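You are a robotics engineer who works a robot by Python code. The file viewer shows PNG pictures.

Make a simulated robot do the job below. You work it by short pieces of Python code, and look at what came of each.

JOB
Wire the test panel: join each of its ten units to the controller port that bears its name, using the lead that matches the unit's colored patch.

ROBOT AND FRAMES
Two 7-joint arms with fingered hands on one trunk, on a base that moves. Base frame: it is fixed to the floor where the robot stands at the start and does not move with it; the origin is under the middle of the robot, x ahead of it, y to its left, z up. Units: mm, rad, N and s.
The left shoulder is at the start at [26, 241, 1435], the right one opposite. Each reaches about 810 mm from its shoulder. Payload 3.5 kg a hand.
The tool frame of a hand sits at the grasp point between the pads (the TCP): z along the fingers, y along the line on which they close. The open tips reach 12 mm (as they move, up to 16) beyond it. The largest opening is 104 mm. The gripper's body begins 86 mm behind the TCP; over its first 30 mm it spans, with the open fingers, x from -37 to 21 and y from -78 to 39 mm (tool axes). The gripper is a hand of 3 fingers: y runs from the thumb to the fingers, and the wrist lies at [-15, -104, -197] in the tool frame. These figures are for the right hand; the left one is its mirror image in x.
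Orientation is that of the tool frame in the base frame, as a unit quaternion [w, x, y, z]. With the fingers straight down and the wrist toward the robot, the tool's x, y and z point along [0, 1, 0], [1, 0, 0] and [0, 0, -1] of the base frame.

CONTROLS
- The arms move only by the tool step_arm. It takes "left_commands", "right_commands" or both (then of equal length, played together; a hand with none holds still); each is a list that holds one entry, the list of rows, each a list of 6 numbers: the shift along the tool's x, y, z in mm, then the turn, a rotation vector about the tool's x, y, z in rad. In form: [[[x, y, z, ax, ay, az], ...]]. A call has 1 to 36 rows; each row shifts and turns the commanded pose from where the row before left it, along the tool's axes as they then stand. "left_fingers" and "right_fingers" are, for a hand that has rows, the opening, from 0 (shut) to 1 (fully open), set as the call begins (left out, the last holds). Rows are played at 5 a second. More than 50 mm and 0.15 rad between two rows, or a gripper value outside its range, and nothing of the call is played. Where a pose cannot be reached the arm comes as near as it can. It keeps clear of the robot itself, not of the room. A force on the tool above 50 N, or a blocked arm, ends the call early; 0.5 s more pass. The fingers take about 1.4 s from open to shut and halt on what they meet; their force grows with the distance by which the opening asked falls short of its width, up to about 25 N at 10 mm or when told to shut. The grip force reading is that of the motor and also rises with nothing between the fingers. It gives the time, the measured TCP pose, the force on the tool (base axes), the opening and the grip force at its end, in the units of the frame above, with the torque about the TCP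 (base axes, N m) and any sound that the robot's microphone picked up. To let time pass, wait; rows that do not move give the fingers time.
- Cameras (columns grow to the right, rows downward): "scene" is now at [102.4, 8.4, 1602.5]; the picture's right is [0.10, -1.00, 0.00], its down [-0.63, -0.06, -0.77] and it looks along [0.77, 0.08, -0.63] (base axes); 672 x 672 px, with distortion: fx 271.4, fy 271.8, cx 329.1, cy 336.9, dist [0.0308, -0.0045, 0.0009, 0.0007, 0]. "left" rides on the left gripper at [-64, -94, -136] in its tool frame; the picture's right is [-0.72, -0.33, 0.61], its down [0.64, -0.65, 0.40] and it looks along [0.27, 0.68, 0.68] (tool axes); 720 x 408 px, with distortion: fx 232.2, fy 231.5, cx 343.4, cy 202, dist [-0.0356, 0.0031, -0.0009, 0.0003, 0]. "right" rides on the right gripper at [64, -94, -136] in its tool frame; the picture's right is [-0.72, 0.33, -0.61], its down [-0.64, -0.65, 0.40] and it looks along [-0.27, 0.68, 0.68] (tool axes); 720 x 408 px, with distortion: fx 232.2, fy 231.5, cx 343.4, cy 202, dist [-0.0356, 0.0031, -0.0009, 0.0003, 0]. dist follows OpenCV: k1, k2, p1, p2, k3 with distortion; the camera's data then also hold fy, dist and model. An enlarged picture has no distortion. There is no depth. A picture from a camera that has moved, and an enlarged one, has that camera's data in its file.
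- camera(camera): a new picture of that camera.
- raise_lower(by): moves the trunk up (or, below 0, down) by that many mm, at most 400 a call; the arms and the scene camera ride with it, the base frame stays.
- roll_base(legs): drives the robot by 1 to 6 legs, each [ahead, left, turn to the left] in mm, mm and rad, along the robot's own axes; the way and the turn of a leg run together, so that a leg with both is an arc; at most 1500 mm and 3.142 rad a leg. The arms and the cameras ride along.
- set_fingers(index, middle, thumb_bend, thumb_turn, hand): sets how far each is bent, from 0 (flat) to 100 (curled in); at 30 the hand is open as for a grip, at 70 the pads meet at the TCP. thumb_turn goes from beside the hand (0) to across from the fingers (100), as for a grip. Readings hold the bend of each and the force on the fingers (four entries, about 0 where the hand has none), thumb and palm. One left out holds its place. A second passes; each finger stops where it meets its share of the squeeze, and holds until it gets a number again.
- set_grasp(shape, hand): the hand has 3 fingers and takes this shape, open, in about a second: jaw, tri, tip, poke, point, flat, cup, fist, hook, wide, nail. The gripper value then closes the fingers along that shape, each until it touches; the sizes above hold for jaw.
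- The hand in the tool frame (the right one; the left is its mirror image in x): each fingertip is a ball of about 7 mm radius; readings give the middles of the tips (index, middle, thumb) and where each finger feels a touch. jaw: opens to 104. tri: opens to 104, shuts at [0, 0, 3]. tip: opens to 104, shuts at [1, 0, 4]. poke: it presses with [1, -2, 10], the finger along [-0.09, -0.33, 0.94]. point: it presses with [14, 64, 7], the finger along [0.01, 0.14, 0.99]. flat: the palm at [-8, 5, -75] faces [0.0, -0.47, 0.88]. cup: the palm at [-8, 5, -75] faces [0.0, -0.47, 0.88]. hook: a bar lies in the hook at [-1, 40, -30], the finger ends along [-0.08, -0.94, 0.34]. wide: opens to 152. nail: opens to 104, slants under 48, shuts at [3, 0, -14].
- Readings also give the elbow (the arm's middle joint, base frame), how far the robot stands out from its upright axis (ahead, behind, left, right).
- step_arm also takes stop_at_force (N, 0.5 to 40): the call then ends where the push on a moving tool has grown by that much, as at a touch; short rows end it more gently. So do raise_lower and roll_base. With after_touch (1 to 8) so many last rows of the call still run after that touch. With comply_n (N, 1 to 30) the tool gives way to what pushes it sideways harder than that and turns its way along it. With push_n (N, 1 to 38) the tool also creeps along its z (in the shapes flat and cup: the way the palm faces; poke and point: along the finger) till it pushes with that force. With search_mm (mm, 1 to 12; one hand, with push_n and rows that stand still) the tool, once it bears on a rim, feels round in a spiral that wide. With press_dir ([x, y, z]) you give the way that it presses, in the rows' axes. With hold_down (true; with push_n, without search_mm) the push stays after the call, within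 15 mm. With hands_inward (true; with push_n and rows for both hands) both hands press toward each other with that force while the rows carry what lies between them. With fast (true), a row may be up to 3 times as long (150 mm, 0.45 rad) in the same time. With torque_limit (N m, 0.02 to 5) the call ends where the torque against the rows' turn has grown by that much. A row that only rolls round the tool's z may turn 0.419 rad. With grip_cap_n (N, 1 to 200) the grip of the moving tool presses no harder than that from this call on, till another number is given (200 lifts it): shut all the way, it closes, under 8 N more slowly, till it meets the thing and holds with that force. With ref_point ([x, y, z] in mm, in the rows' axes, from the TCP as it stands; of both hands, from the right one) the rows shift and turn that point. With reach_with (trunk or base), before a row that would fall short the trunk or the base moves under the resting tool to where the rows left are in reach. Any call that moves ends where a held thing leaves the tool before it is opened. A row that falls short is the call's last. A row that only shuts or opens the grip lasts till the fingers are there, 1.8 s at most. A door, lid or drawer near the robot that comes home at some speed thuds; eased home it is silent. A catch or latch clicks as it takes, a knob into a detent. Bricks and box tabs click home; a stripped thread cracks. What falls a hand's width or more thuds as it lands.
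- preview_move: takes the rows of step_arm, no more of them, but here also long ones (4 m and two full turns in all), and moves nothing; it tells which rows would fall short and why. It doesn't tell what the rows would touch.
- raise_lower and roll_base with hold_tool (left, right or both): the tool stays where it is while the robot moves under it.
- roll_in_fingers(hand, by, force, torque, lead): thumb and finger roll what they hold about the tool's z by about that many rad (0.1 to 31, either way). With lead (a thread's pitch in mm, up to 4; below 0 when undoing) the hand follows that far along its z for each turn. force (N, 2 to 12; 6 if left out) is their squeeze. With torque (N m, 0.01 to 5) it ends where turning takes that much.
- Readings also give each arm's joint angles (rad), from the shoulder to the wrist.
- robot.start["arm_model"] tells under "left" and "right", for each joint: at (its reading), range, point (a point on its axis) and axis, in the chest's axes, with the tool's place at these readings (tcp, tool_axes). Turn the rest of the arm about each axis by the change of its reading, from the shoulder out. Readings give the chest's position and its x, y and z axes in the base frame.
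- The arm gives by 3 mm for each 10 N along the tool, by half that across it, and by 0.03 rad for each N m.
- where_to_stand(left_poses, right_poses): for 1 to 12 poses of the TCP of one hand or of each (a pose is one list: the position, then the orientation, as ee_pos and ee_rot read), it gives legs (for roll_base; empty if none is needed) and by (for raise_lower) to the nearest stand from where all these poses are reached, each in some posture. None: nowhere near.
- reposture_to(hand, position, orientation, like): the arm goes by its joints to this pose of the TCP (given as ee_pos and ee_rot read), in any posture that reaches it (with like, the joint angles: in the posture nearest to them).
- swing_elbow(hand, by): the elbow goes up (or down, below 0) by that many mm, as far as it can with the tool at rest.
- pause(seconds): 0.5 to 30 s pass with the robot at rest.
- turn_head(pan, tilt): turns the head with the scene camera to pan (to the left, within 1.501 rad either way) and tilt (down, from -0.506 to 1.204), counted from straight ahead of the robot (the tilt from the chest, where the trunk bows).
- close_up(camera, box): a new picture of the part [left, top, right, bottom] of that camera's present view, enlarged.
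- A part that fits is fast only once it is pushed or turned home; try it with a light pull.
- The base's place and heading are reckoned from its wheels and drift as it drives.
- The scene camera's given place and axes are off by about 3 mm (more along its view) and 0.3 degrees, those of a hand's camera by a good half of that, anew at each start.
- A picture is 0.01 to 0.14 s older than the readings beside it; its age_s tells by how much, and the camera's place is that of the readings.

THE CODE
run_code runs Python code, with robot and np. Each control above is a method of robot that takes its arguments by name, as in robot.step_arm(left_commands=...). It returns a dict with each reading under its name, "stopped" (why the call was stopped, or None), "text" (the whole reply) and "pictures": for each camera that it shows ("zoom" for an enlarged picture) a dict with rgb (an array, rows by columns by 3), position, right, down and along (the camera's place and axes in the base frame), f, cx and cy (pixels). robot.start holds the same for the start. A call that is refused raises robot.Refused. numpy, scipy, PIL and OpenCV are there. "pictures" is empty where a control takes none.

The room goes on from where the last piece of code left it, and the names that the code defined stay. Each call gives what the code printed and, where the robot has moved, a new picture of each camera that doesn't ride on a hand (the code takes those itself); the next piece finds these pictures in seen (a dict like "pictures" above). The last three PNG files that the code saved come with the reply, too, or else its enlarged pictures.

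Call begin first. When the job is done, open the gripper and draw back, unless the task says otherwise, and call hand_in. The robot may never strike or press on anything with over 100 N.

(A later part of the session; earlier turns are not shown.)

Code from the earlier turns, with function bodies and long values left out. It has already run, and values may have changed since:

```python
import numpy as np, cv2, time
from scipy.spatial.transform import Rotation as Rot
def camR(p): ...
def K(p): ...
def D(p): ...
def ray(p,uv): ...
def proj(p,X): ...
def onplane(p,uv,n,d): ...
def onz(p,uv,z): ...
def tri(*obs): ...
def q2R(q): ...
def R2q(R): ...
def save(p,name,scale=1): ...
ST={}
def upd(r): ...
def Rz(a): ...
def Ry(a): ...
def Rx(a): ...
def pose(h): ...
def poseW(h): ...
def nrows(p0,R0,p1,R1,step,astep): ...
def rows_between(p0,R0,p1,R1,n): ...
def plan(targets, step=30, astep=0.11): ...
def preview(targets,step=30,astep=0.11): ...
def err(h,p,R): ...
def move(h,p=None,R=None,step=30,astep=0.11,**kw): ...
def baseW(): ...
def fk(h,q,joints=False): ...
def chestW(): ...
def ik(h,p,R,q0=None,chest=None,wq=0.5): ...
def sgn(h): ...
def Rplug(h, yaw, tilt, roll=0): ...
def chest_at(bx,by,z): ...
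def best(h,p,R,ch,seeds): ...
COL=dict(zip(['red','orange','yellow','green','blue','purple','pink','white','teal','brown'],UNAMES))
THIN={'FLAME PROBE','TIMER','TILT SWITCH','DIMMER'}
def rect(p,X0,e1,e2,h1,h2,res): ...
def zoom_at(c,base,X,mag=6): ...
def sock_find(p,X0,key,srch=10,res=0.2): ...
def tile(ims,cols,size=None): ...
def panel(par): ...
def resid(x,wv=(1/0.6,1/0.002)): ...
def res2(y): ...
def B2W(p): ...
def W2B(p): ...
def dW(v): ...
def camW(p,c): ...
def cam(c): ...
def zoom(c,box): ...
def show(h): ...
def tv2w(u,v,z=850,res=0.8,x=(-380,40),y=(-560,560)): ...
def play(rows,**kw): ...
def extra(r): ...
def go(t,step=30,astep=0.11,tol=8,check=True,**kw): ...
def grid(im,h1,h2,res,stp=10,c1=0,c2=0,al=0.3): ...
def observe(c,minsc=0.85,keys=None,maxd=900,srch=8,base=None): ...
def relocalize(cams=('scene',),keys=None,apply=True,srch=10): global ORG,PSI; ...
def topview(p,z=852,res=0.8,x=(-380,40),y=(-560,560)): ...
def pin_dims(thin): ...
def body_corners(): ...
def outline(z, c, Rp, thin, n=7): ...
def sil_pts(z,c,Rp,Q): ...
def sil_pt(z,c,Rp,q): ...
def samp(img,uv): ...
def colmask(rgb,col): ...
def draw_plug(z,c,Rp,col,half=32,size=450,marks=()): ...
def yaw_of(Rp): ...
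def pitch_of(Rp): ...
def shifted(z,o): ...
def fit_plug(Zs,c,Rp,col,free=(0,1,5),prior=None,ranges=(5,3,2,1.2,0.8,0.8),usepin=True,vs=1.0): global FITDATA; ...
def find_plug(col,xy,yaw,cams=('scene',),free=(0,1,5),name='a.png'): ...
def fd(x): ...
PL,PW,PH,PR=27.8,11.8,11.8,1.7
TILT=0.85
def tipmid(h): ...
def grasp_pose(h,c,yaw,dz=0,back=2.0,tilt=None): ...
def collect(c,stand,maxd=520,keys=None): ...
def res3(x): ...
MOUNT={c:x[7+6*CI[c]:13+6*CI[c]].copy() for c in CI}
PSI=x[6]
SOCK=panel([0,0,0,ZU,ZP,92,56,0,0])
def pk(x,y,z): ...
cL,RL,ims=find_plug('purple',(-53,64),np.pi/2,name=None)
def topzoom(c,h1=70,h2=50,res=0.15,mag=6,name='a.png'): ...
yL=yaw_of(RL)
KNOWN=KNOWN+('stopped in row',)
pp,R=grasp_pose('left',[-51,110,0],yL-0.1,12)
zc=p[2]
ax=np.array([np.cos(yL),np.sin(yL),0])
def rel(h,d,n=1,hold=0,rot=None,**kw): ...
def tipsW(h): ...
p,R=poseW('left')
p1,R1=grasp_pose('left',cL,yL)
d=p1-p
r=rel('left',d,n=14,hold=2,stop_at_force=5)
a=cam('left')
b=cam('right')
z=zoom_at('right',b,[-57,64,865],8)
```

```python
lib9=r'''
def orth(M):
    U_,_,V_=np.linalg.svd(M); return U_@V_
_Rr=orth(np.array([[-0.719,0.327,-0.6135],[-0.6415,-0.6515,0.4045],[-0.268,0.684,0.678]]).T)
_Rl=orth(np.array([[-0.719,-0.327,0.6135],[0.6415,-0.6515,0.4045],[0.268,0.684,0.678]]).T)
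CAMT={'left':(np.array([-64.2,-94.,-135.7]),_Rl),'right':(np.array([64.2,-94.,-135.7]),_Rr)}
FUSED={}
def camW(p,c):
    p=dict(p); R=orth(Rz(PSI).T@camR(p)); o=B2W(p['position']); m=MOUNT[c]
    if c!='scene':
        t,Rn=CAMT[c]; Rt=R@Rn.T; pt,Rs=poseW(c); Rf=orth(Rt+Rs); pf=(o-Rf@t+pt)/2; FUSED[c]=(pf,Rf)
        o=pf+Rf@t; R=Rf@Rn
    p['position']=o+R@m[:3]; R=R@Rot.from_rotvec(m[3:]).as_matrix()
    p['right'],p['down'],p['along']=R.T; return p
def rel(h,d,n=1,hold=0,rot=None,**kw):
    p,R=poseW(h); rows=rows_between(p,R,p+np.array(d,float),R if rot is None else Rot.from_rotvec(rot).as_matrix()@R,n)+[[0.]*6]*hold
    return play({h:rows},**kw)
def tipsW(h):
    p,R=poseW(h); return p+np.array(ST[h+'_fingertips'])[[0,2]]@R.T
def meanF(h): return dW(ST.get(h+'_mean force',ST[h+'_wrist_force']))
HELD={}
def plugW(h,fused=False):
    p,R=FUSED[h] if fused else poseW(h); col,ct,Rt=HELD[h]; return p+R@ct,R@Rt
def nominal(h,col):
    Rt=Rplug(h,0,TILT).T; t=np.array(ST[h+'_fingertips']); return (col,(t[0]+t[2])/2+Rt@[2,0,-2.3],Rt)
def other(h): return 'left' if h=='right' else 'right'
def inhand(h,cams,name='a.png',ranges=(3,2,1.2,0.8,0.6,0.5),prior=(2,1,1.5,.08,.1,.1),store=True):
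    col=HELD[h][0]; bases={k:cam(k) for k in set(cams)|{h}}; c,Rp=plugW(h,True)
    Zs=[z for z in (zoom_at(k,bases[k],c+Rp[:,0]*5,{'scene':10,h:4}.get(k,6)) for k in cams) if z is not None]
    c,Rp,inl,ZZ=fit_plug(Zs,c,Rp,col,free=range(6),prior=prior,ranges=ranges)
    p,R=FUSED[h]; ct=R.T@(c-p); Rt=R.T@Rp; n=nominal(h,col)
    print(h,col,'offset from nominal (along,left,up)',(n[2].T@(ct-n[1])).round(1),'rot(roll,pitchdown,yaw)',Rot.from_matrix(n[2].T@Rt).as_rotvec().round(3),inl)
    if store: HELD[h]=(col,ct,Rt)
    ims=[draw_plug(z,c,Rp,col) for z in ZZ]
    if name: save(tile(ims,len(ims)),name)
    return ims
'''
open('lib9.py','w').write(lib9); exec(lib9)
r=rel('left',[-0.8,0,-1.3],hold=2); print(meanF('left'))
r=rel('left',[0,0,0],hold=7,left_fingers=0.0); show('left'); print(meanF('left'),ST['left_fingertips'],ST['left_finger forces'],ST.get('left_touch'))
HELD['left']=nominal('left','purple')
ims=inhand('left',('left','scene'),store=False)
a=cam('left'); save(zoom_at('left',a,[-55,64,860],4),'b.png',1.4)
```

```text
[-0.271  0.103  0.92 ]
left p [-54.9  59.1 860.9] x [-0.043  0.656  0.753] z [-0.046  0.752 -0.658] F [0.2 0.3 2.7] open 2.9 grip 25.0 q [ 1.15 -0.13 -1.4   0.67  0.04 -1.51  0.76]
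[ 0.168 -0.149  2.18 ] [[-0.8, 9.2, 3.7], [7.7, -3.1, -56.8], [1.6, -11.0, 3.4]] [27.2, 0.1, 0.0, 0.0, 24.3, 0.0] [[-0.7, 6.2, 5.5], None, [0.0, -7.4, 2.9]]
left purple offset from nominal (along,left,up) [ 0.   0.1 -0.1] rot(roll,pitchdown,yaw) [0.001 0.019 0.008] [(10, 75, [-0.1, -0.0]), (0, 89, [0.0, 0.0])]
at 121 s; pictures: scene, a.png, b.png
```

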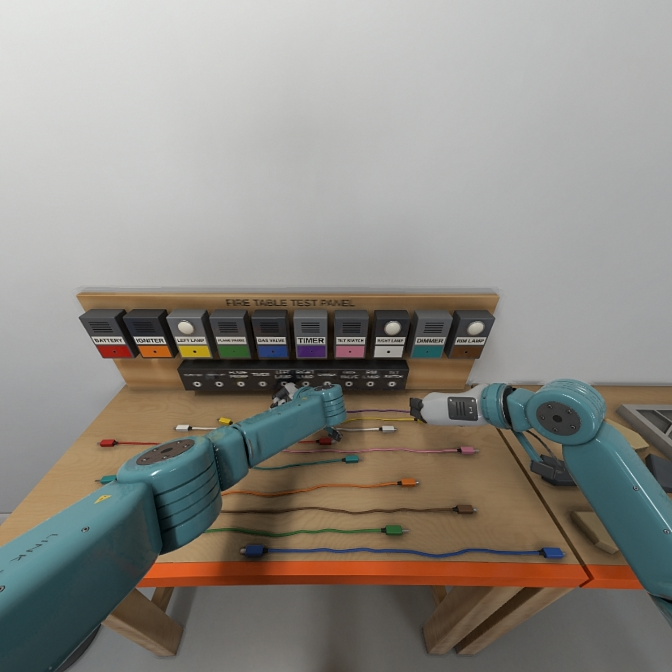

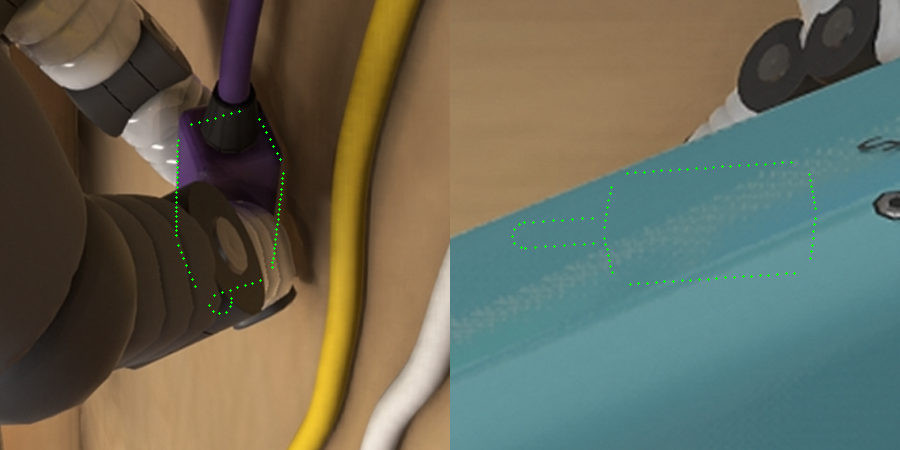

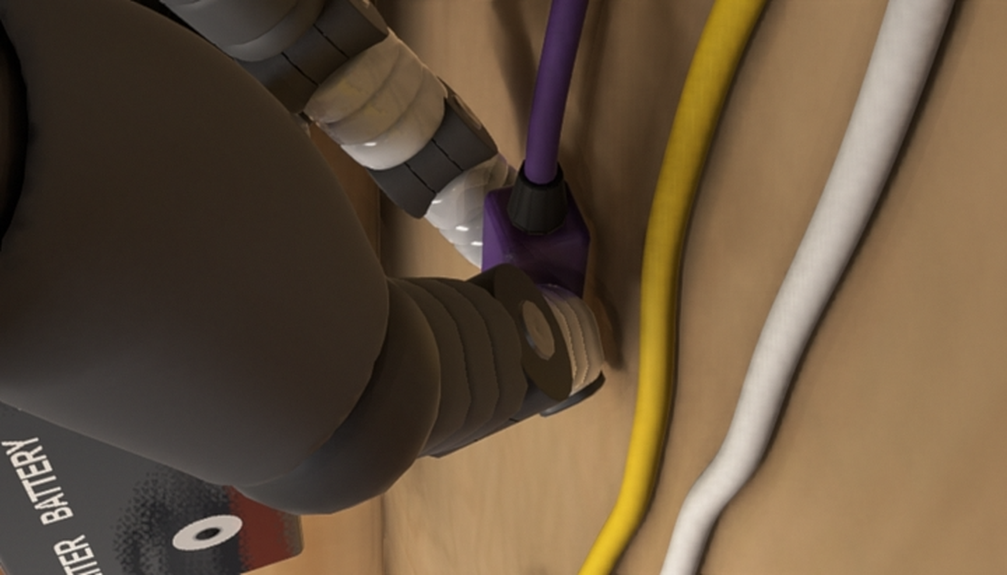

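```python
p,R=poseW('left')
r=go({'left':[(p+[0,-3,20],R),(p+[-25,-20,50],Rz(-0.4)@R)]},step=10); show('left')
r=go({'right':[([-170,-400,990],Rplug('right',-0.8,TILT))]})
cR,RR,_=find_plug('purple',(-41,-428),-np.pi/2,name='c.png')
def grasp_pose(h,c,yaw,dz=0,back=2.0,tilt=None):
    R=Rplug(h,yaw,TILT if tilt is None else tilt); g=np.array([c[0],c[1],858.5+dz])-back*np.array([np.cos(yaw),np.sin(yaw),0])
    return g-R@np.array([0,-0.7,3.5]),R
def touch_down(h,target=1.2,maxn=8):
    # lower until the mean upward force is about target
    for i in range(maxn):
        f=meanF(h)[2]
        if f>target*0.7: break
        rel(h,[0,0,-0.9],hold=3)
    print('touch',tipsW(h).round(1).tolist(),meanF(h).round(1))
yR=yaw_of(RR)
r=go({'right':[grasp_pose('right',cR+[-50,0,0],yR,70),grasp_pose('right',cR,yR,20)]},right_fingers=0.22)
r=go({'right':[grasp_pose('right',cR,yR,2.5)]},step=4,stop_at_force=4)
r=rel('right',[0,0,0],hold=2); touch_down('right'); show('right')
c,Rp,_=find_plug('purple',cR,yR,cams=('right',),name='a.png')
b=cam('right'); save(zoom_at('right',b,cR,4),'b.png',1.4)
```

```text
left p [-81.4  39.3 910.7] x [0.22  0.627 0.747] z [ 0.248  0.705 -0.665] F [ 0.6  0.4 -0.6] open 2.3 grip 11.5 q [ 1.18  0.22 -1.49  1.44  0.09 -1.6   0.62]
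purple c [ -41.6 -421.4  855.4] yaw -1.568 [(21, 87, [0.1, -0.1])]
touch [[-24.7, -418.8, 858.3], [-61.1, -418.8, 858.8]] [0.3 0.  1.5]
right p [ -42.3 -416.2  860.7] x [-0.001  0.658 -0.753] z [ 0.006 -0.753 -0.657] F [0.8 1.1 2.3] open 21.6 grip 0.1 q [ 0.73  0.18 -0.49  1.14 -0.54 -1.25  0.18]
purple c [ -44.1 -416.4  855.4] yaw -1.056 [(19, 68, [-0.4, -0.1])]
at 133 s; pictures: scene, c.png, a.png, b.png
```

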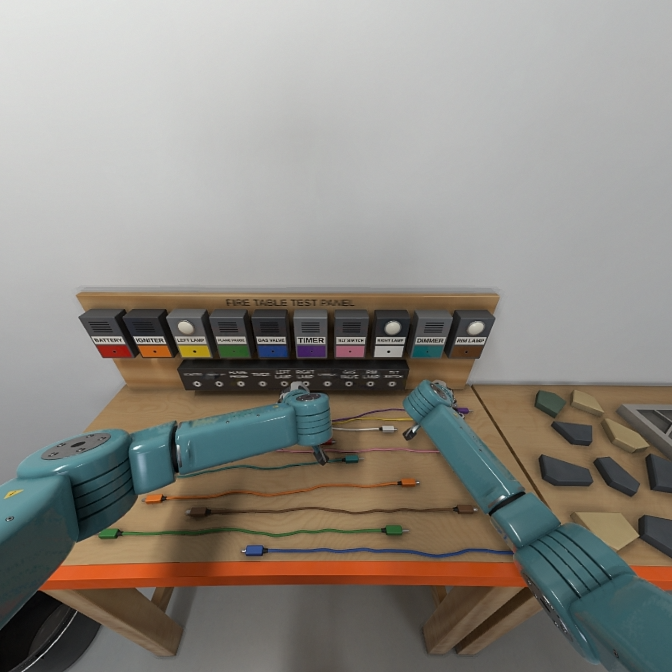

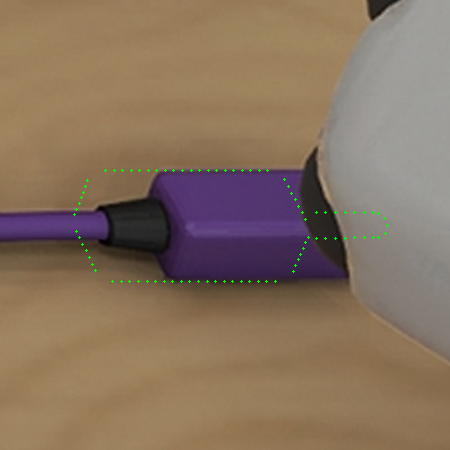

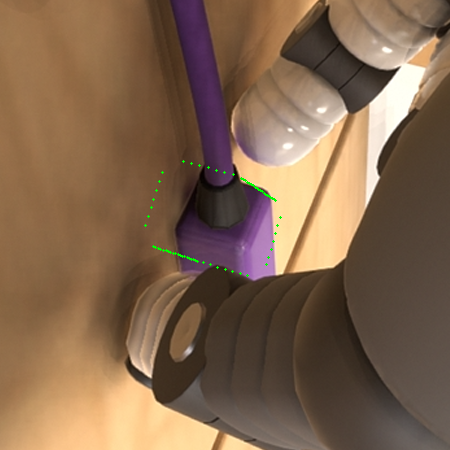

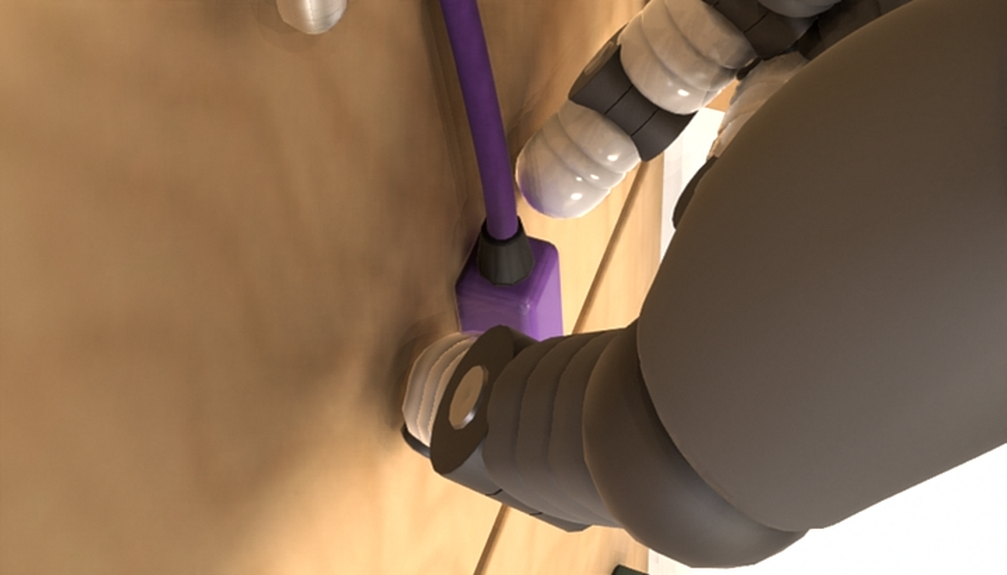

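```python
r=rel('right',[0.5,0,1.2]); r=rel('right',[0,-11.3,0],n=4,hold=2,stop_at_force=4); r=rel('right',[0,0,-0.8],hold=3); touch_down('right')
p,R=poseW('right')
c,Rp,_=find_plug('purple',(-41.5,-432.5),yR,cams=('right',),name=None)
b=cam('right'); save(zoom_at('right',b,c,4),'b.png',1.4)
show('left'); print(ST['left_fingertips'],ST['left_finger forces'],ST.get('left_touch'))
ims=inhand('left',('left','scene','right'),store=False)
a=cam('left'); save(zoom_at('left',a,poseW('left')[0],4),'c.png',1.4)
```

```text
touch [[-22.9, -429.3, 857.5], [-61.2, -430.0, 858.5]] [0.1 0.1 2.6]
purple c [ -38.1 -427.5  855.4] yaw -1.545 [(25, 75, [1.4, 0.4])]
left p [-81.9  39.2 910.3] x [0.217 0.628 0.747] z [ 0.246  0.705 -0.665] F [ 0.3 -0.1 -0.8] open 2.3 grip 11.7 q [ 1.18  0.22 -1.49  1.43  0.09 -1.6   0.62]
[[-0.2, 9.0, 4.9], [7.7, -2.0, -59.7], [-0.3, -11.6, 2.8]] [12.0, 0.0, 0.0, 0.0, 12.0, 0.0] [[-0.9, 5.4, 4.7], None, [-1.4, -7.3, 3.0]]
left purple offset from nominal (along,left,up) [0.2 0.  0.1] rot(roll,pitchdown,yaw) [0.004 0.002 0.009] [(11, 75, [-0.3, -0.0]), (3, 87, [0.1, 0.0])]
at 139 s; pictures: scene, b.png, a.png, c.png
```

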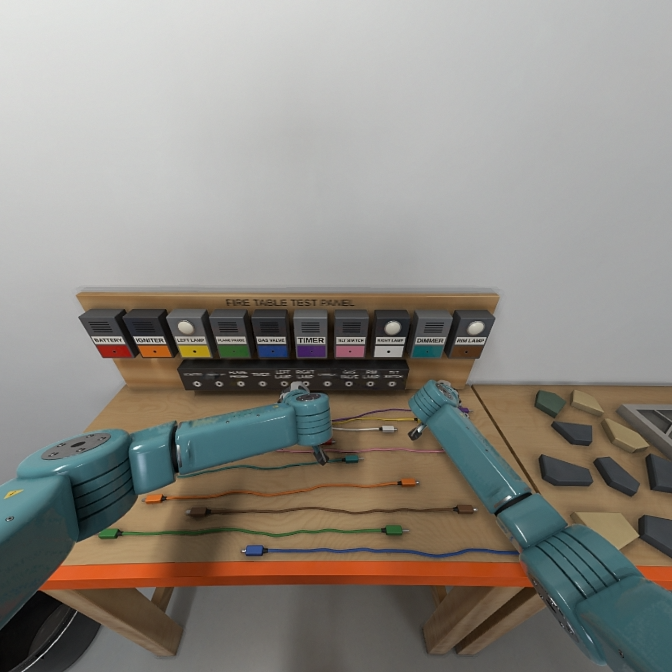

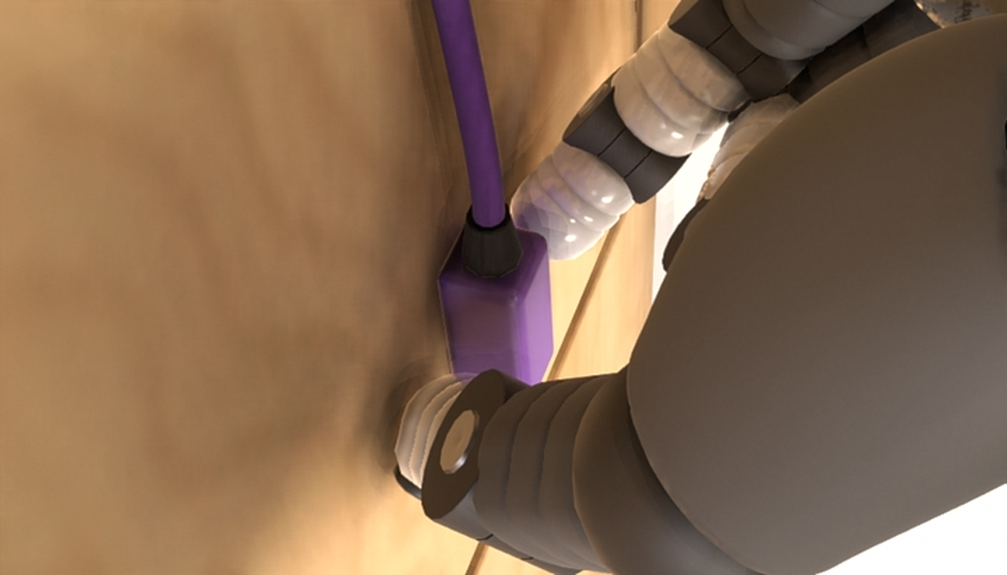

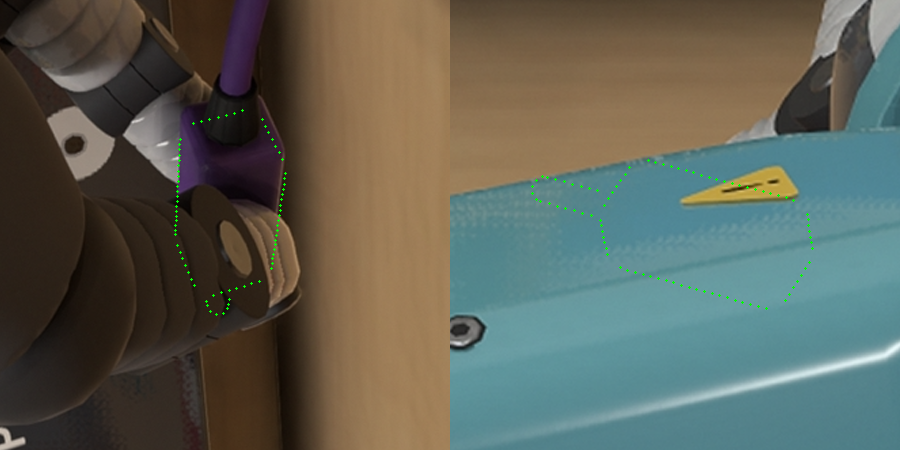

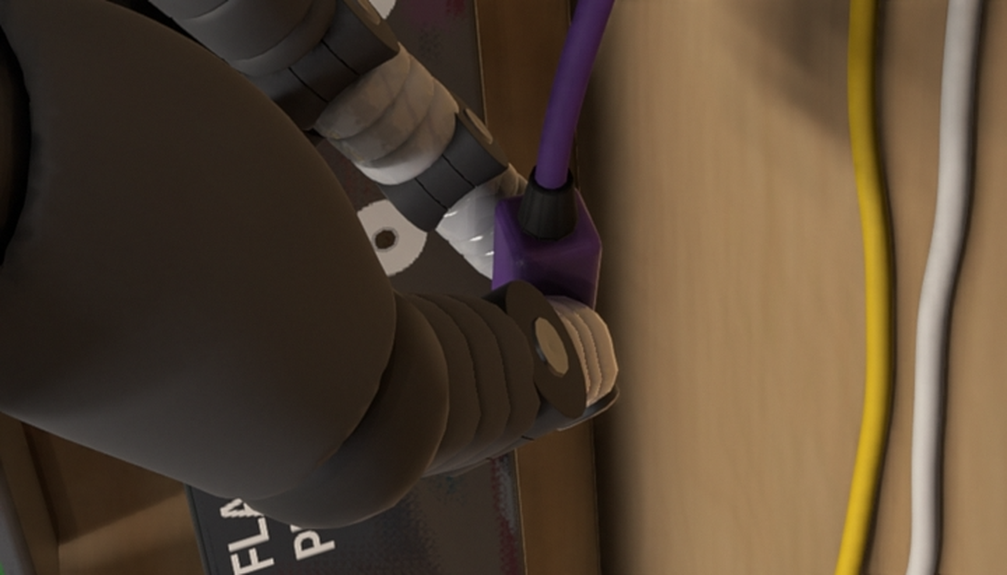

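```python
r=rel('right',[0,0,0.3],hold=8,right_fingers=0.0); show('right'); print(meanF('right'),ST['right_fingertips'],ST['right_finger forces'],ST.get('right_touch'))
HELD['right']=nominal('right','purple')
p,R=poseW('right'); r=go({'right':[(p+[0,3,25],R)]},step=8)
t={'left':[([-110,60,980],Rplug('left',0.9,TILT)),([-110,84,1000],Rplug('left',0.3,TILT)),([-100,84,1000],Rplug('left',0,TILT))],
   'right':[([-110,-360,970],Rplug('right',-1.2,TILT)),([-110,-260,1000],Rplug('right',-0.6,TILT)),([-100,-160,1011],Rplug('right',0,TILT))]}
r=go(t,step=20,astep=0.09); r=upd(robot.pause(seconds=0.7)); show('left'); show('right')
for h in ('left','right'): print(ST[h+'_fingertips'],ST[h+'_finger forces'],ST.get(h+'_touch'))
ims=inhand('left',('left','right','scene'),store=False,name=None)+inhand('right',('right','left','scene'),store=False,name=None)
save(tile(ims,3),'a.png'); save(cam('left'),'b.png',1.4)
```

```text
right p [ -40.7 -426.3  861.2] x [ 0.002  0.659 -0.752] z [ 0.007 -0.752 -0.659] F [0.9 1.  3.6] open 4.3 grip 25.1 q [ 0.73  0.2  -0.48  1.15 -0.52 -1.23  0.17]
[1.283 0.027 3.41 ] [[0.8, 10.8, 3.7], [-9.7, -3.3, -55.9], [-1.1, -10.1, 2.2]] [27.6, 0.0, 0.1, 0.0, 24.3, 0.0] [[1.6, 7.1, 4.8], None, [-0.3, -6.2, 3.2]]
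left p [-99.2  83.3 999.3] x [0.656 0.001 0.755] z [ 0.755  0.003 -0.656] F [ 1.2 -0.1 -1.5] open 3.2 grip 11.5 q [ 1.61  0.97 -1.81  1.9   0.96 -0.33 -0.54]
right p [ -98.9 -160.2 1010.4] x [-0.658  0.001 -0.753] z [ 0.753  0.003 -0.658] F [-0.2 -0.2 -1.1] open 5.3 grip 10.9 q [ 0.79  0.47 -0.67  1.9   0.78 -1.06 -1.  ]
[[-1.2, 8.7, 5.2], [7.7, -2.0, -59.7], [-1.1, -12.3, 2.4]] [11.3, 0.0, 0.0, 0.0, 11.1, 0.0] [[-0.7, 5.3, 4.2], None, [-1.1, -6.8, 4.7]]
[[1.5, 10.4, 3.9], [-8.7, -1.9, -58.7], [3.8, -12.2, 2.7]] [10.0, 0.1, 0.1, 0.0, 10.2, 0.0] [[2.7, 5.0, 4.5], None, [3.7, -7.6, 2.3]]
left purple offset from nominal (along,left,up) [ 0.7 -1.5 -0.5] rot(roll,pitchdown,yaw) [ 0.083 -0.031  0.053] [(28, 79, [0.4, 0.2]), (14, 87, [1.1, 0.3]), (0, 84, [0.0, 0.0])]
right purple offset from nominal (along,left,up) [-0.8  0.7  0.4] rot(roll,pitchdown,yaw) [ 0.028  0.016 -0.03 ] [(9, 77, [0.6, -0.1]), (16, 87, [-0.3, 0.7]), (0, 82, [0.0, 0.0])]
at 148 s; pictures: scene, a.png, b.png
```

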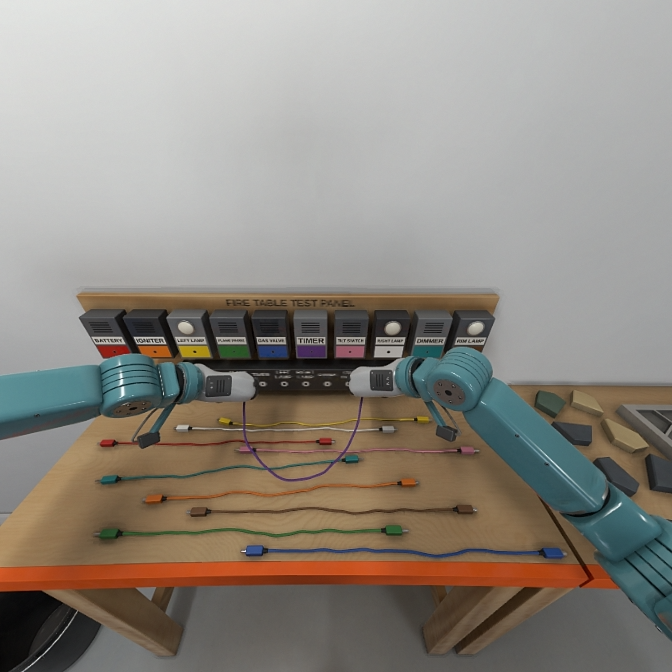

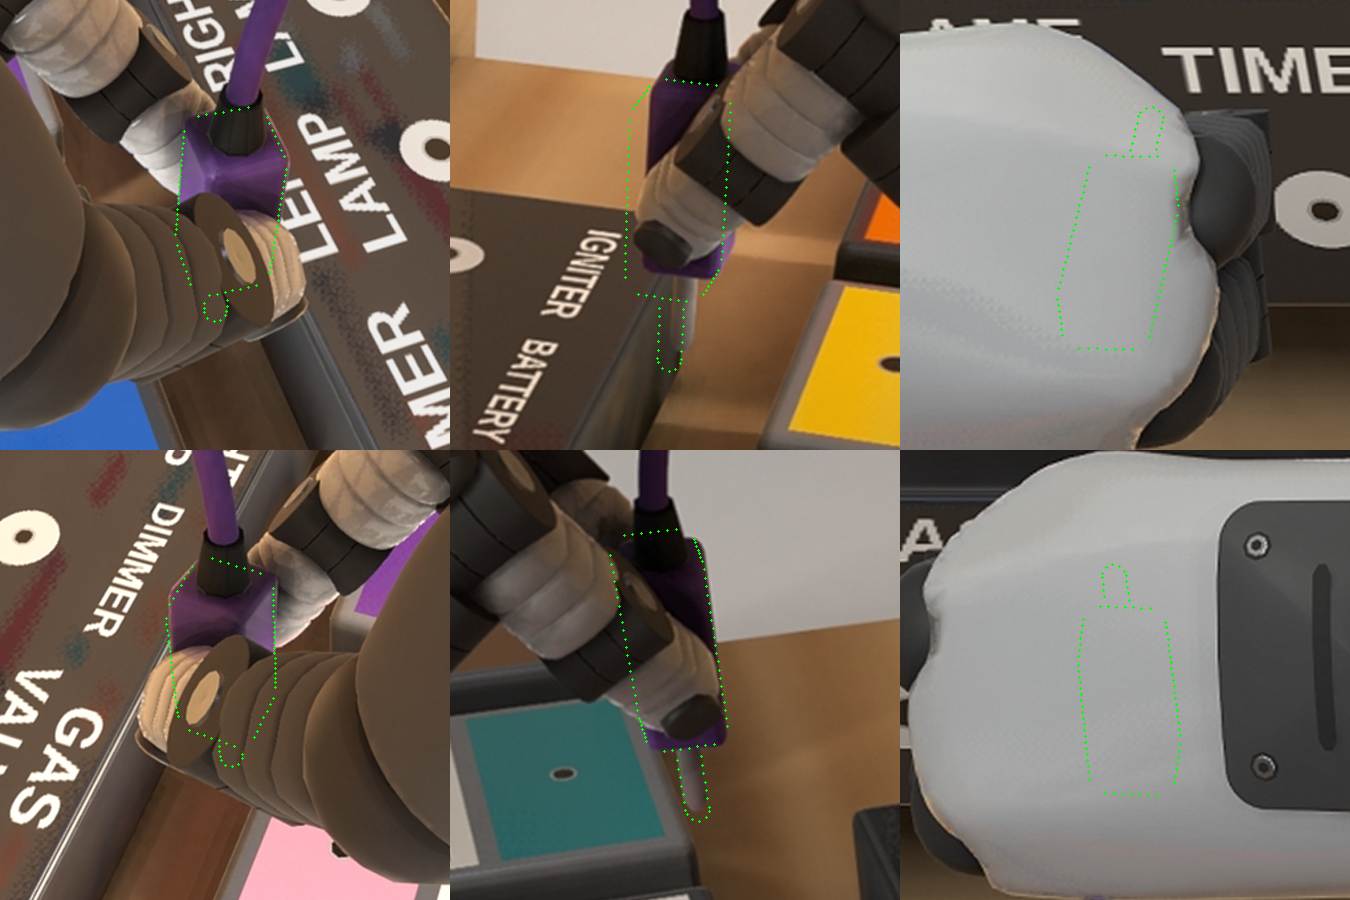

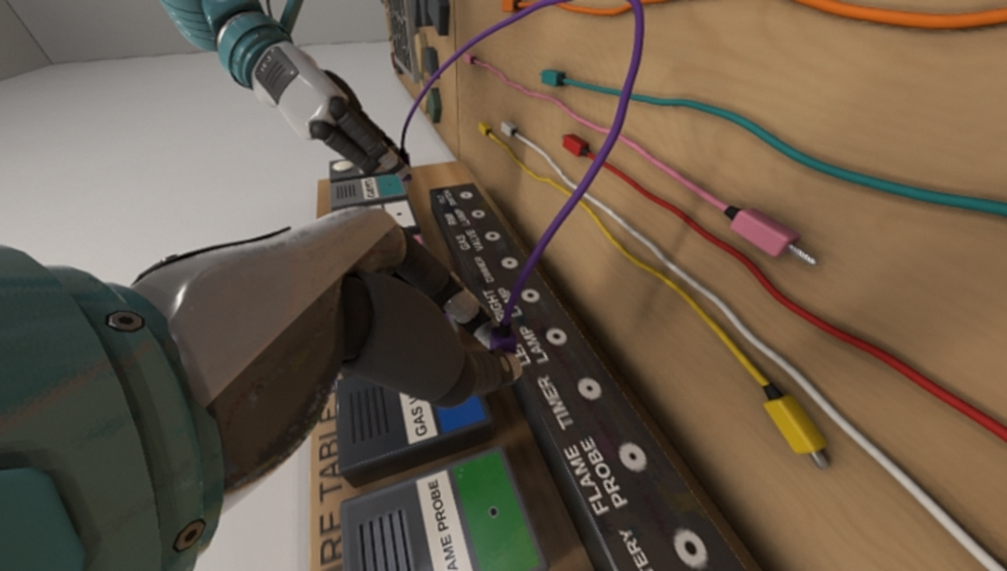

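```python
t={'left':[([-110,84,1080],Rplug('left',0,1.45))],'right':[([-110,-200,1080],Rplug('right',0,1.45))]}
r=go(t,step=20,astep=0.09); r=upd(robot.pause(seconds=0.7)); show('left'); show('right')
for h in ('left','right'): print(ST[h+'_fingertips'],ST[h+'_finger forces'],ST.get(h+'_touch'))
ims=inhand('left',('left','right','scene'),store=False,name=None,ranges=(5,4,3,2,1.2,0.8,0.6,0.5),prior=(4,2,2,.1,.15,.15))+inhand('right',('right','left','scene'),store=False,name=None,ranges=(5,4,3,2,1.2,0.8,0.6,0.5),prior=(4,2,2,.1,.15,.15))
save(tile(ims,3),'a.png')
```

```text
left p [-112.2   85.4 1080. ] x [ 0.121 -0.005  0.993] z [ 0.993 -0.003 -0.121] F [ 0.2 -0.4 -0.2] open 3.2 grip 10.8 q [ 0.95  1.08 -1.14  2.15 -0.14 -0.36 -0.16]
right p [-110.3 -198.6 1080.7] x [-0.126 -0.005 -0.992] z [ 0.992 -0.004 -0.126] F [ 0.7  0.3 -0.1] open 5.0 grip 10.8 q [ 0.53  0.63 -0.58  2.15  0.42 -0.61 -1.12]
[[-1.2, 8.7, 5.2], [7.7, -2.0, -59.7], [-1.1, -12.3, 2.4]] [11.2, 0.0, 0.0, 0.1, 11.2, 0.0] [[-0.7, 4.6, 3.0], None, [-0.9, -7.9, 3.9]]
[[0.7, 10.4, 4.6], [-8.7, -1.9, -58.7], [0.5, -11.6, 3.3]] [11.0, 0.0, 0.1, 0.0, 10.9, 0.1] [[0.7, 5.5, 3.8], None, [0.6, -5.5, 2.8]]
left purple offset from nominal (along,left,up) [-2.4 -1.1 -0.5] rot(roll,pitchdown,yaw) [ 0.069 -0.004  0.037] [(25, 78, [0.4, 0.5]), (31, 87, [0.6, 0.6]), (45, 89, [0.7, -0.2])]
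right purple offset from nominal (along,left,up) [-0.5  0.4 -1.7] rot(roll,pitchdown,yaw) [-0.054  0.008 -0.057] [(3, 78, [1.7, -0.1]), (41, 87, [1.6, 0.2]), (49, 89, [1.2, -0.2])]
at 151 s; pictures: scene, a.png
```

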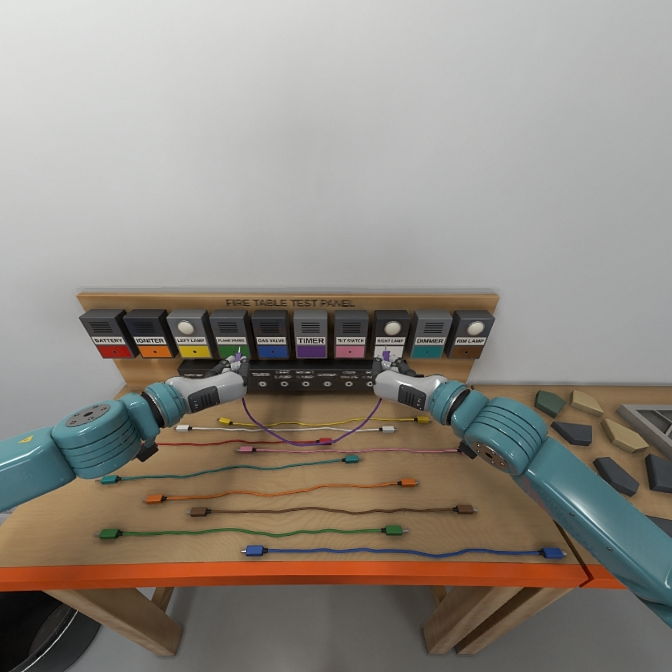

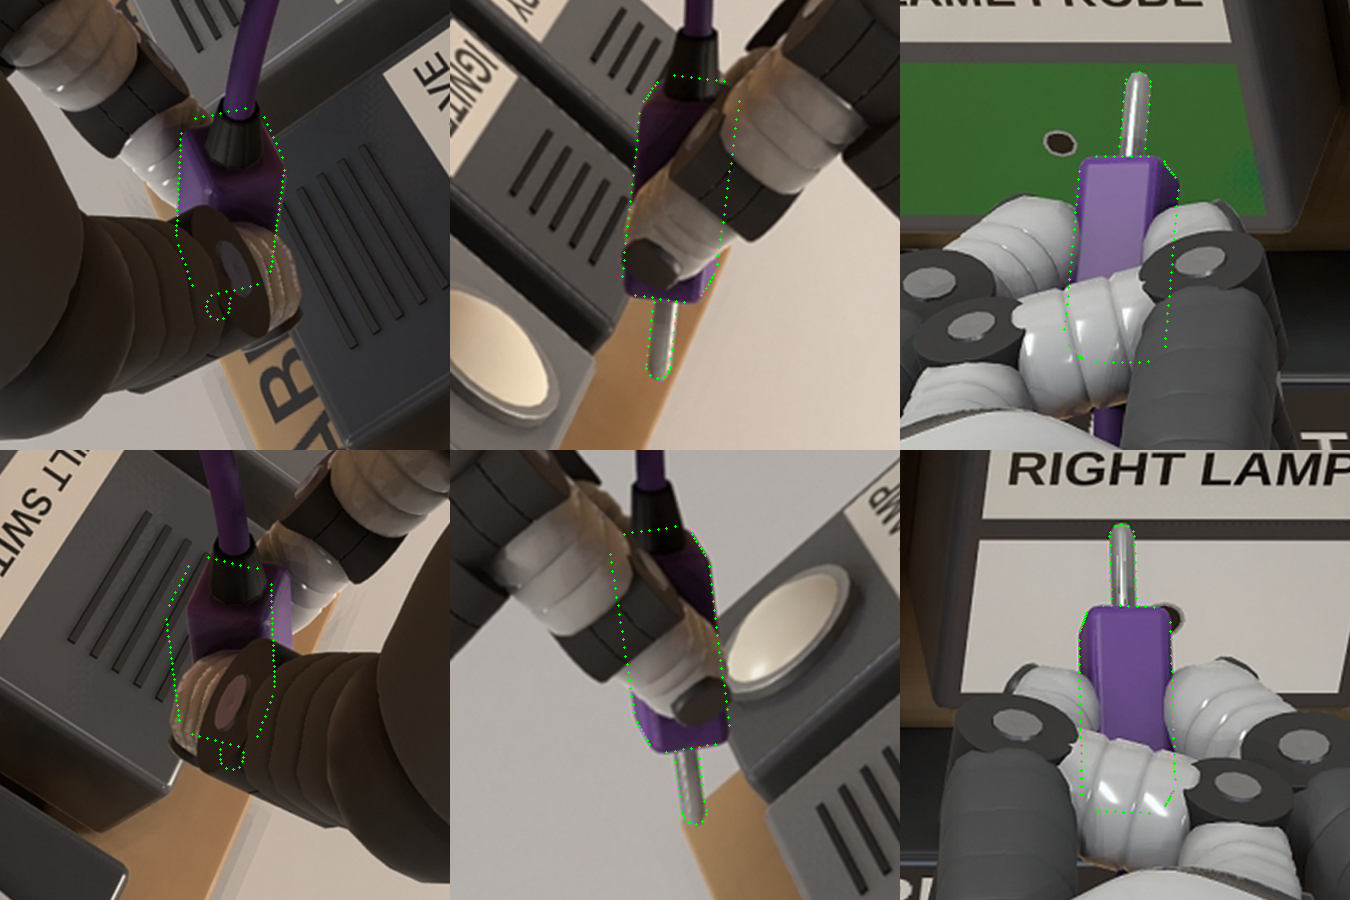

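```python
lib10=r'''
def tipmid(h):
    t=np.array(ST[h+'_fingertips']); return (t[0]+t[2])/2
def plugT(h):
    col,off,Rt=HELD[h]; return tipmid(h)+off,Rt
def plugW(h,fused=False):
    p,R=FUSED[h] if fused else poseW(h); ct,Rt=plugT(h); return p+R@ct,R@Rt
def nominal(h,col):
    Rt=Rplug(h,0,TILT).T; return (col,Rt@[1,0,-2.3],Rt)
def tiplen(h): return PL/2+pin_dims(COL[HELD[h][0]] in THIN)[0]
def pintip(h,fused=False):
    c,Rp=plugW(h,fused); return c+Rp[:,0]*tiplen(h)
def inhand(h,cams,name='a.png',ranges=(5,4,3,2,1.2,0.8,0.6,0.5),prior=(4,2,2,.1,.15,.15),store=True):
    col=HELD[h][0]; bases={k:cam(k) for k in set(cams)|{h}}; c,Rp=plugW(h,True)
    Zs=[z for z in (zoom_at(k,bases[k],c+Rp[:,0]*5,{'scene':10,h:4}.get(k,6)) for k in cams) if z is not None]
    c,Rp,inl,ZZ=fit_plug(Zs,c,Rp,col,free=range(6),prior=prior,ranges=ranges)
    p,R=FUSED[h]; off=R.T@(c-p)-tipmid(h); Rt=R.T@Rp; n=nominal(h,col)
    print(h,col,'from tips (along,left,up)',(n[2].T@off).round(1),'rot(roll,pitchdown,yaw)',Rot.from_matrix(n[2].T@Rt).as_rotvec().round(3),inl)
    if store: HELD[h]=(col,off,Rt)
    ims=[draw_plug(z,c,Rp,col) for z in ZZ]
    if name: save(tile(ims,len(ims)),name)
    return ims
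def align_rot(a,b):
    v=np.cross(a,b); s=np.linalg.norm(v); return np.eye(3) if s<1e-9 else Rot.from_rotvec(v/s*np.arctan2(s,a@b)).as_matrix()
def ins_pose(h,key,gap,roll=0,d=(0,0,0)):
    ct,Rt=plugT(h); R0=Rplug(h,0,TILT); R=Rx(roll)@align_rot(R0@Rt[:,0],np.array([1.,0,0]))@R0
    return SOCK[key]+[-gap,0,0]+np.array(d)-R@(ct+Rt[:,0]*tiplen(h)),R
def sideview(h,key,cams=None,name='a.png',half=30,res=0.1,mag=6):
    # pictures rectified on the upright plane through the socket's axis, and as taken
    ims=[]; b0=cam(h); c,Rp=plugW(h,True); S=SOCK[key]
    for k in cams or (other(h),):
        b=cam(k); z=zoom_at(k,b,S+[-10,0,0],mag if k!='scene' else 10)
        if z is None: print(k,'no view'); continue
        print(k,'cam rel',(z['position']-S).round(0))
        v=S-z['position']; v/=np.linalg.norm(v); e1=np.cross(v,[0,0,1.]); e1/=np.linalg.norm(e1); e2=np.cross(v,e1)
        C=S+[-12,0,0]; im=rect(z,C,e1,e2,half,half*0.75,res).copy()
        def px(X):
            o=z['position']; Y=o+(X-o)*((C-o)@v)/((X-o)@v); return (int(round(((Y-C)@e1+half)/res)),int(round(((Y-C)@e2+half*0.75)/res)))
        cv2.drawMarker(im,px(S),(255,0,0),cv2.MARKER_CROSS,10,1); cv2.drawMarker(im,px(c+Rp[:,0]*tiplen(h)),(0,255,0),cv2.MARKER_CROSS,10,1); cv2.drawMarker(im,px(c+Rp[:,0]*PL/2),(0,255,0),cv2.MARKER_TILTED_CROSS,8,1)
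        ims.append(im)
    if name and ims: save(tile(ims,len(ims)),name)
    return ims
'''
open('lib10.py','w').write(lib10); exec(lib10)
HELD['left']=nominal('left','purple'); HELD['right']=nominal('right','purple')
ims=inhand('left',('right','scene'),name=None)+inhand('right',('left','scene'),name=None)
save(tile(ims,4,(340,340)),'c.png')
key=('u','TIMER')
t={'left':[([-100,170,1050],Rplug('left',0,TILT)),([-55,190,1045],Rplug('left',-0.15,TILT))],'right':[ins_pose('right',key,50),ins_pose('right',key,5)]}
r=go(t,step=12,astep=0.08); r=upd(robot.pause(seconds=0.5)); show('right'); print(ST['right_fingertips'],pintip('right')-SOCK[key])
sideview('right',key,cams=('left','right'))
```

```text
left purple from tips (along,left,up) [-0.2  0.  -3.7] rot(roll,pitchdown,yaw) [0.041 0.019 0.043] [(22, 87, [0.1, 0.3]), (43, 89, [-0.2, -0.1])]
right purple from tips (along,left,up) [ 1.1  1.1 -2.8] rot(roll,pitchdown,yaw) [-0.057  0.012 -0.058] [(41, 87, [0.5, 0.2]), (49, 89, [0.7, -0.2])]
right p [ -36.5  -47.2 1018.6] x [-0.646 -0.036 -0.762] z [ 0.761  0.042 -0.647] F [0.6 0.3 0.5] open 5.1 grip 10.9 q [ 1.01  0.13 -0.8   1.44  0.73 -0.96 -1.08]
[[0.7, 10.4, 4.6], [-8.7, -1.9, -58.7], [0.5, -11.6, 3.3]] [-4.908 -0.556 -0.915]
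left cam rel [-183.  348.   73.]
right cam rel [-175. -100.   44.]
at 155 s; pictures: scene, c.png, a.png
```

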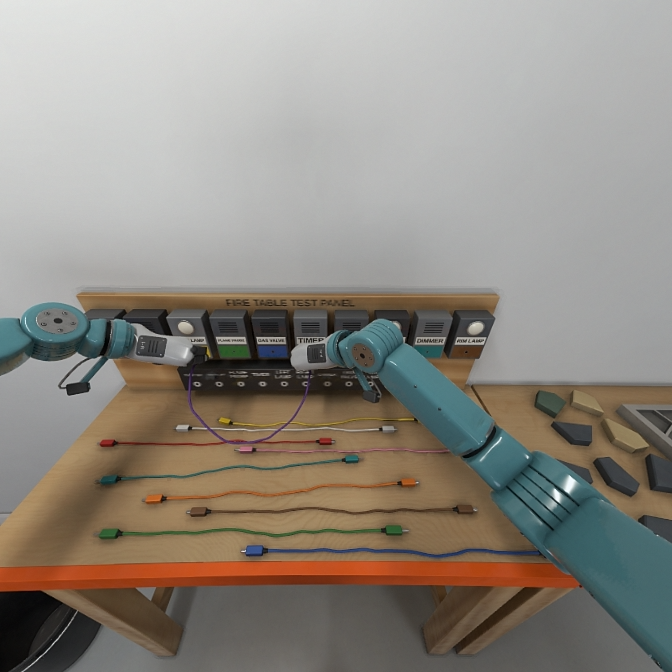

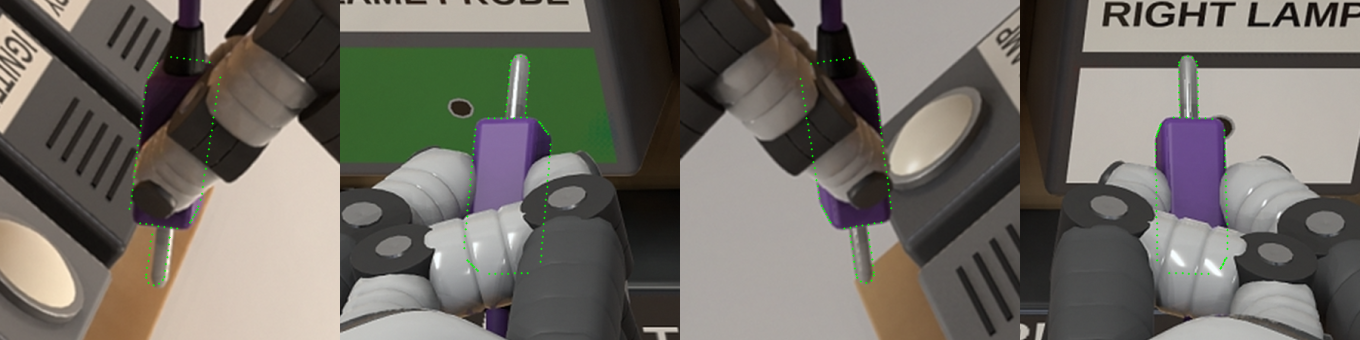

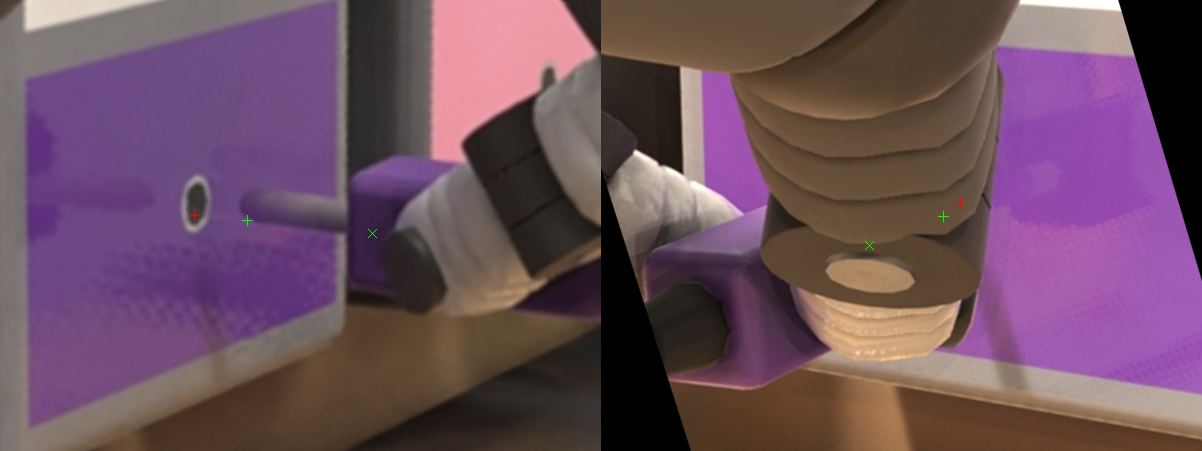

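```python
def push(h,key,dist,step=1.5,fmax=8,log=True):
    n=int(np.ceil(dist/step)); 
    for i in range(n):
        r=rel(h,[dist/n,0,0],hold=2); f=meanF(h); e=pintip(h)-SOCK[key]
        if log: print('tip',e.round(1),'F',f.round(1),'grip',ST[h+'_grip_force'],np.round(tipmid(h),1))
        if np.linalg.norm(f)>fmax or r['stopped']: break
    return f
r=rel('right',[3,0,-0.3],n=2)
f=push('right',key,17,fmax=7)
sideview('right',key,cams=('left','right'))
```

```text
tip [-1.2  0.6 -0.3] F [ 0.1 -0.  -0.4] grip 11.5 [ 0.6 -0.6  4. ]
tip [ 1.  -0.2 -0.3] F [-0.2 -0.1  0.3] grip 11.3 [ 0.6 -0.6  4. ]
tip [ 1.8 -0.8 -0.3] F [-0.2 -0.4 -0.1] grip 11.3 [ 0.6 -0.6  4. ]
tip [ 3.1 -1.6 -1.3] F [-1.3  0.6  0.2] grip 11.1 [ 0.6 -0.6  4. ]
tip [ 4.5 -0.1 -1.8] F [-2.   0.5 -0.5] grip 11.7 [ 1.2 -0.5  4.6]
tip [ 5.3 -0.5  0.2] F [-2.8 -0.1 -0.1] grip 21.7 [ 0.4 -0.8  3.8]
tip [ 4.2  1.6 -1.6] F [-4.1  1.1 -0.7] grip 24.7 [ 1.7 -0.9  3.4]
tip [ 7.   0.6 -0.4] F [-2.8  0.7  0.1] grip 24.9 [ 1.2 -1.3  3.4]
tip [ 8.2 -0.7 -1.4] F [-5.1  0.7  0. ] grip 25.7 [ 1.2 -1.3  3.4]
tip [ 8.8 -0.1 -1. ] F [-5.8  0.1  0.1] grip 24.8 [ 1.2 -1.3  3.4]
tip [ 9.4  0.1 -1. ] F [-8.  -0.3  0.5] grip 25.6 [ 1.8 -1.   3.6]
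left cam rel [-184.  348.   73.]
right cam rel [-159.  -98.   45.]
at 165 s; pictures: scene, a.png
```

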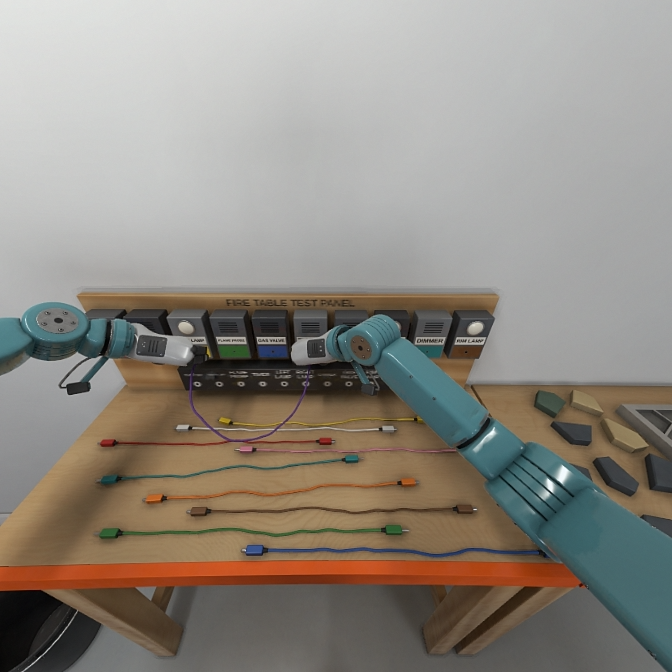

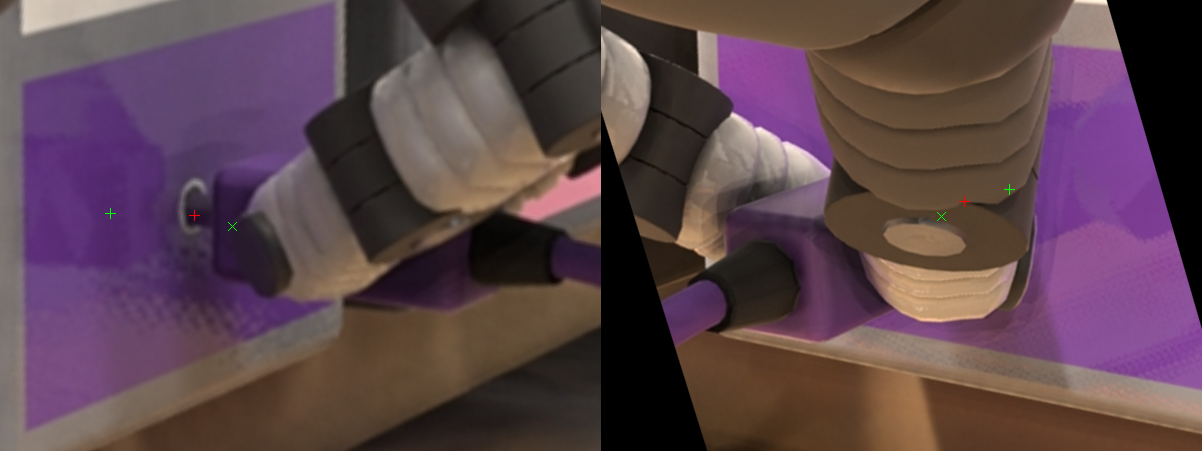

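```python
f=push('right',key,12,fmax=17)
sideview('right',key,cams=('left','right'))
```

```text
tip [ 9.   1.  -1.3] F [-10.   -1.1   0.4] grip 24.7 [ 1.8 -1.   3.6]
tip [10.9  0.8 -0.8] F [-10.1  -1.2   0.9] grip 25.0 [ 1.8 -1.   3.6]
NOTE ['heard: snap']
tip [13.4  0.1 -0.7] F [-8.5 -1.   0.8] grip 24.5 [ 1.4 -1.   3.5]
tip [13.8  0.2 -0.6] F [-11.3  -2.4   1.3] grip 24.4 [ 1.6 -1.   3.6]
tip [14.5  0.7 -0.8] F [-13.9  -3.2   0.9] grip 24.9 [ 1.6 -1.   3.6]
tip [14.8  0.6 -0.6] F [-15.5  -2.6   0.9] grip 25.3 [ 1.6 -1.   3.6]
tip [15.   0.4 -0.9] F [-17.9  -2.1   0.6] grip 25.0 [ 2.  -0.7  3.9]
left cam rel [-185.  347.   73.]
right cam rel [-152. -100.   47.]
at 170 s; pictures: scene, a.png
```

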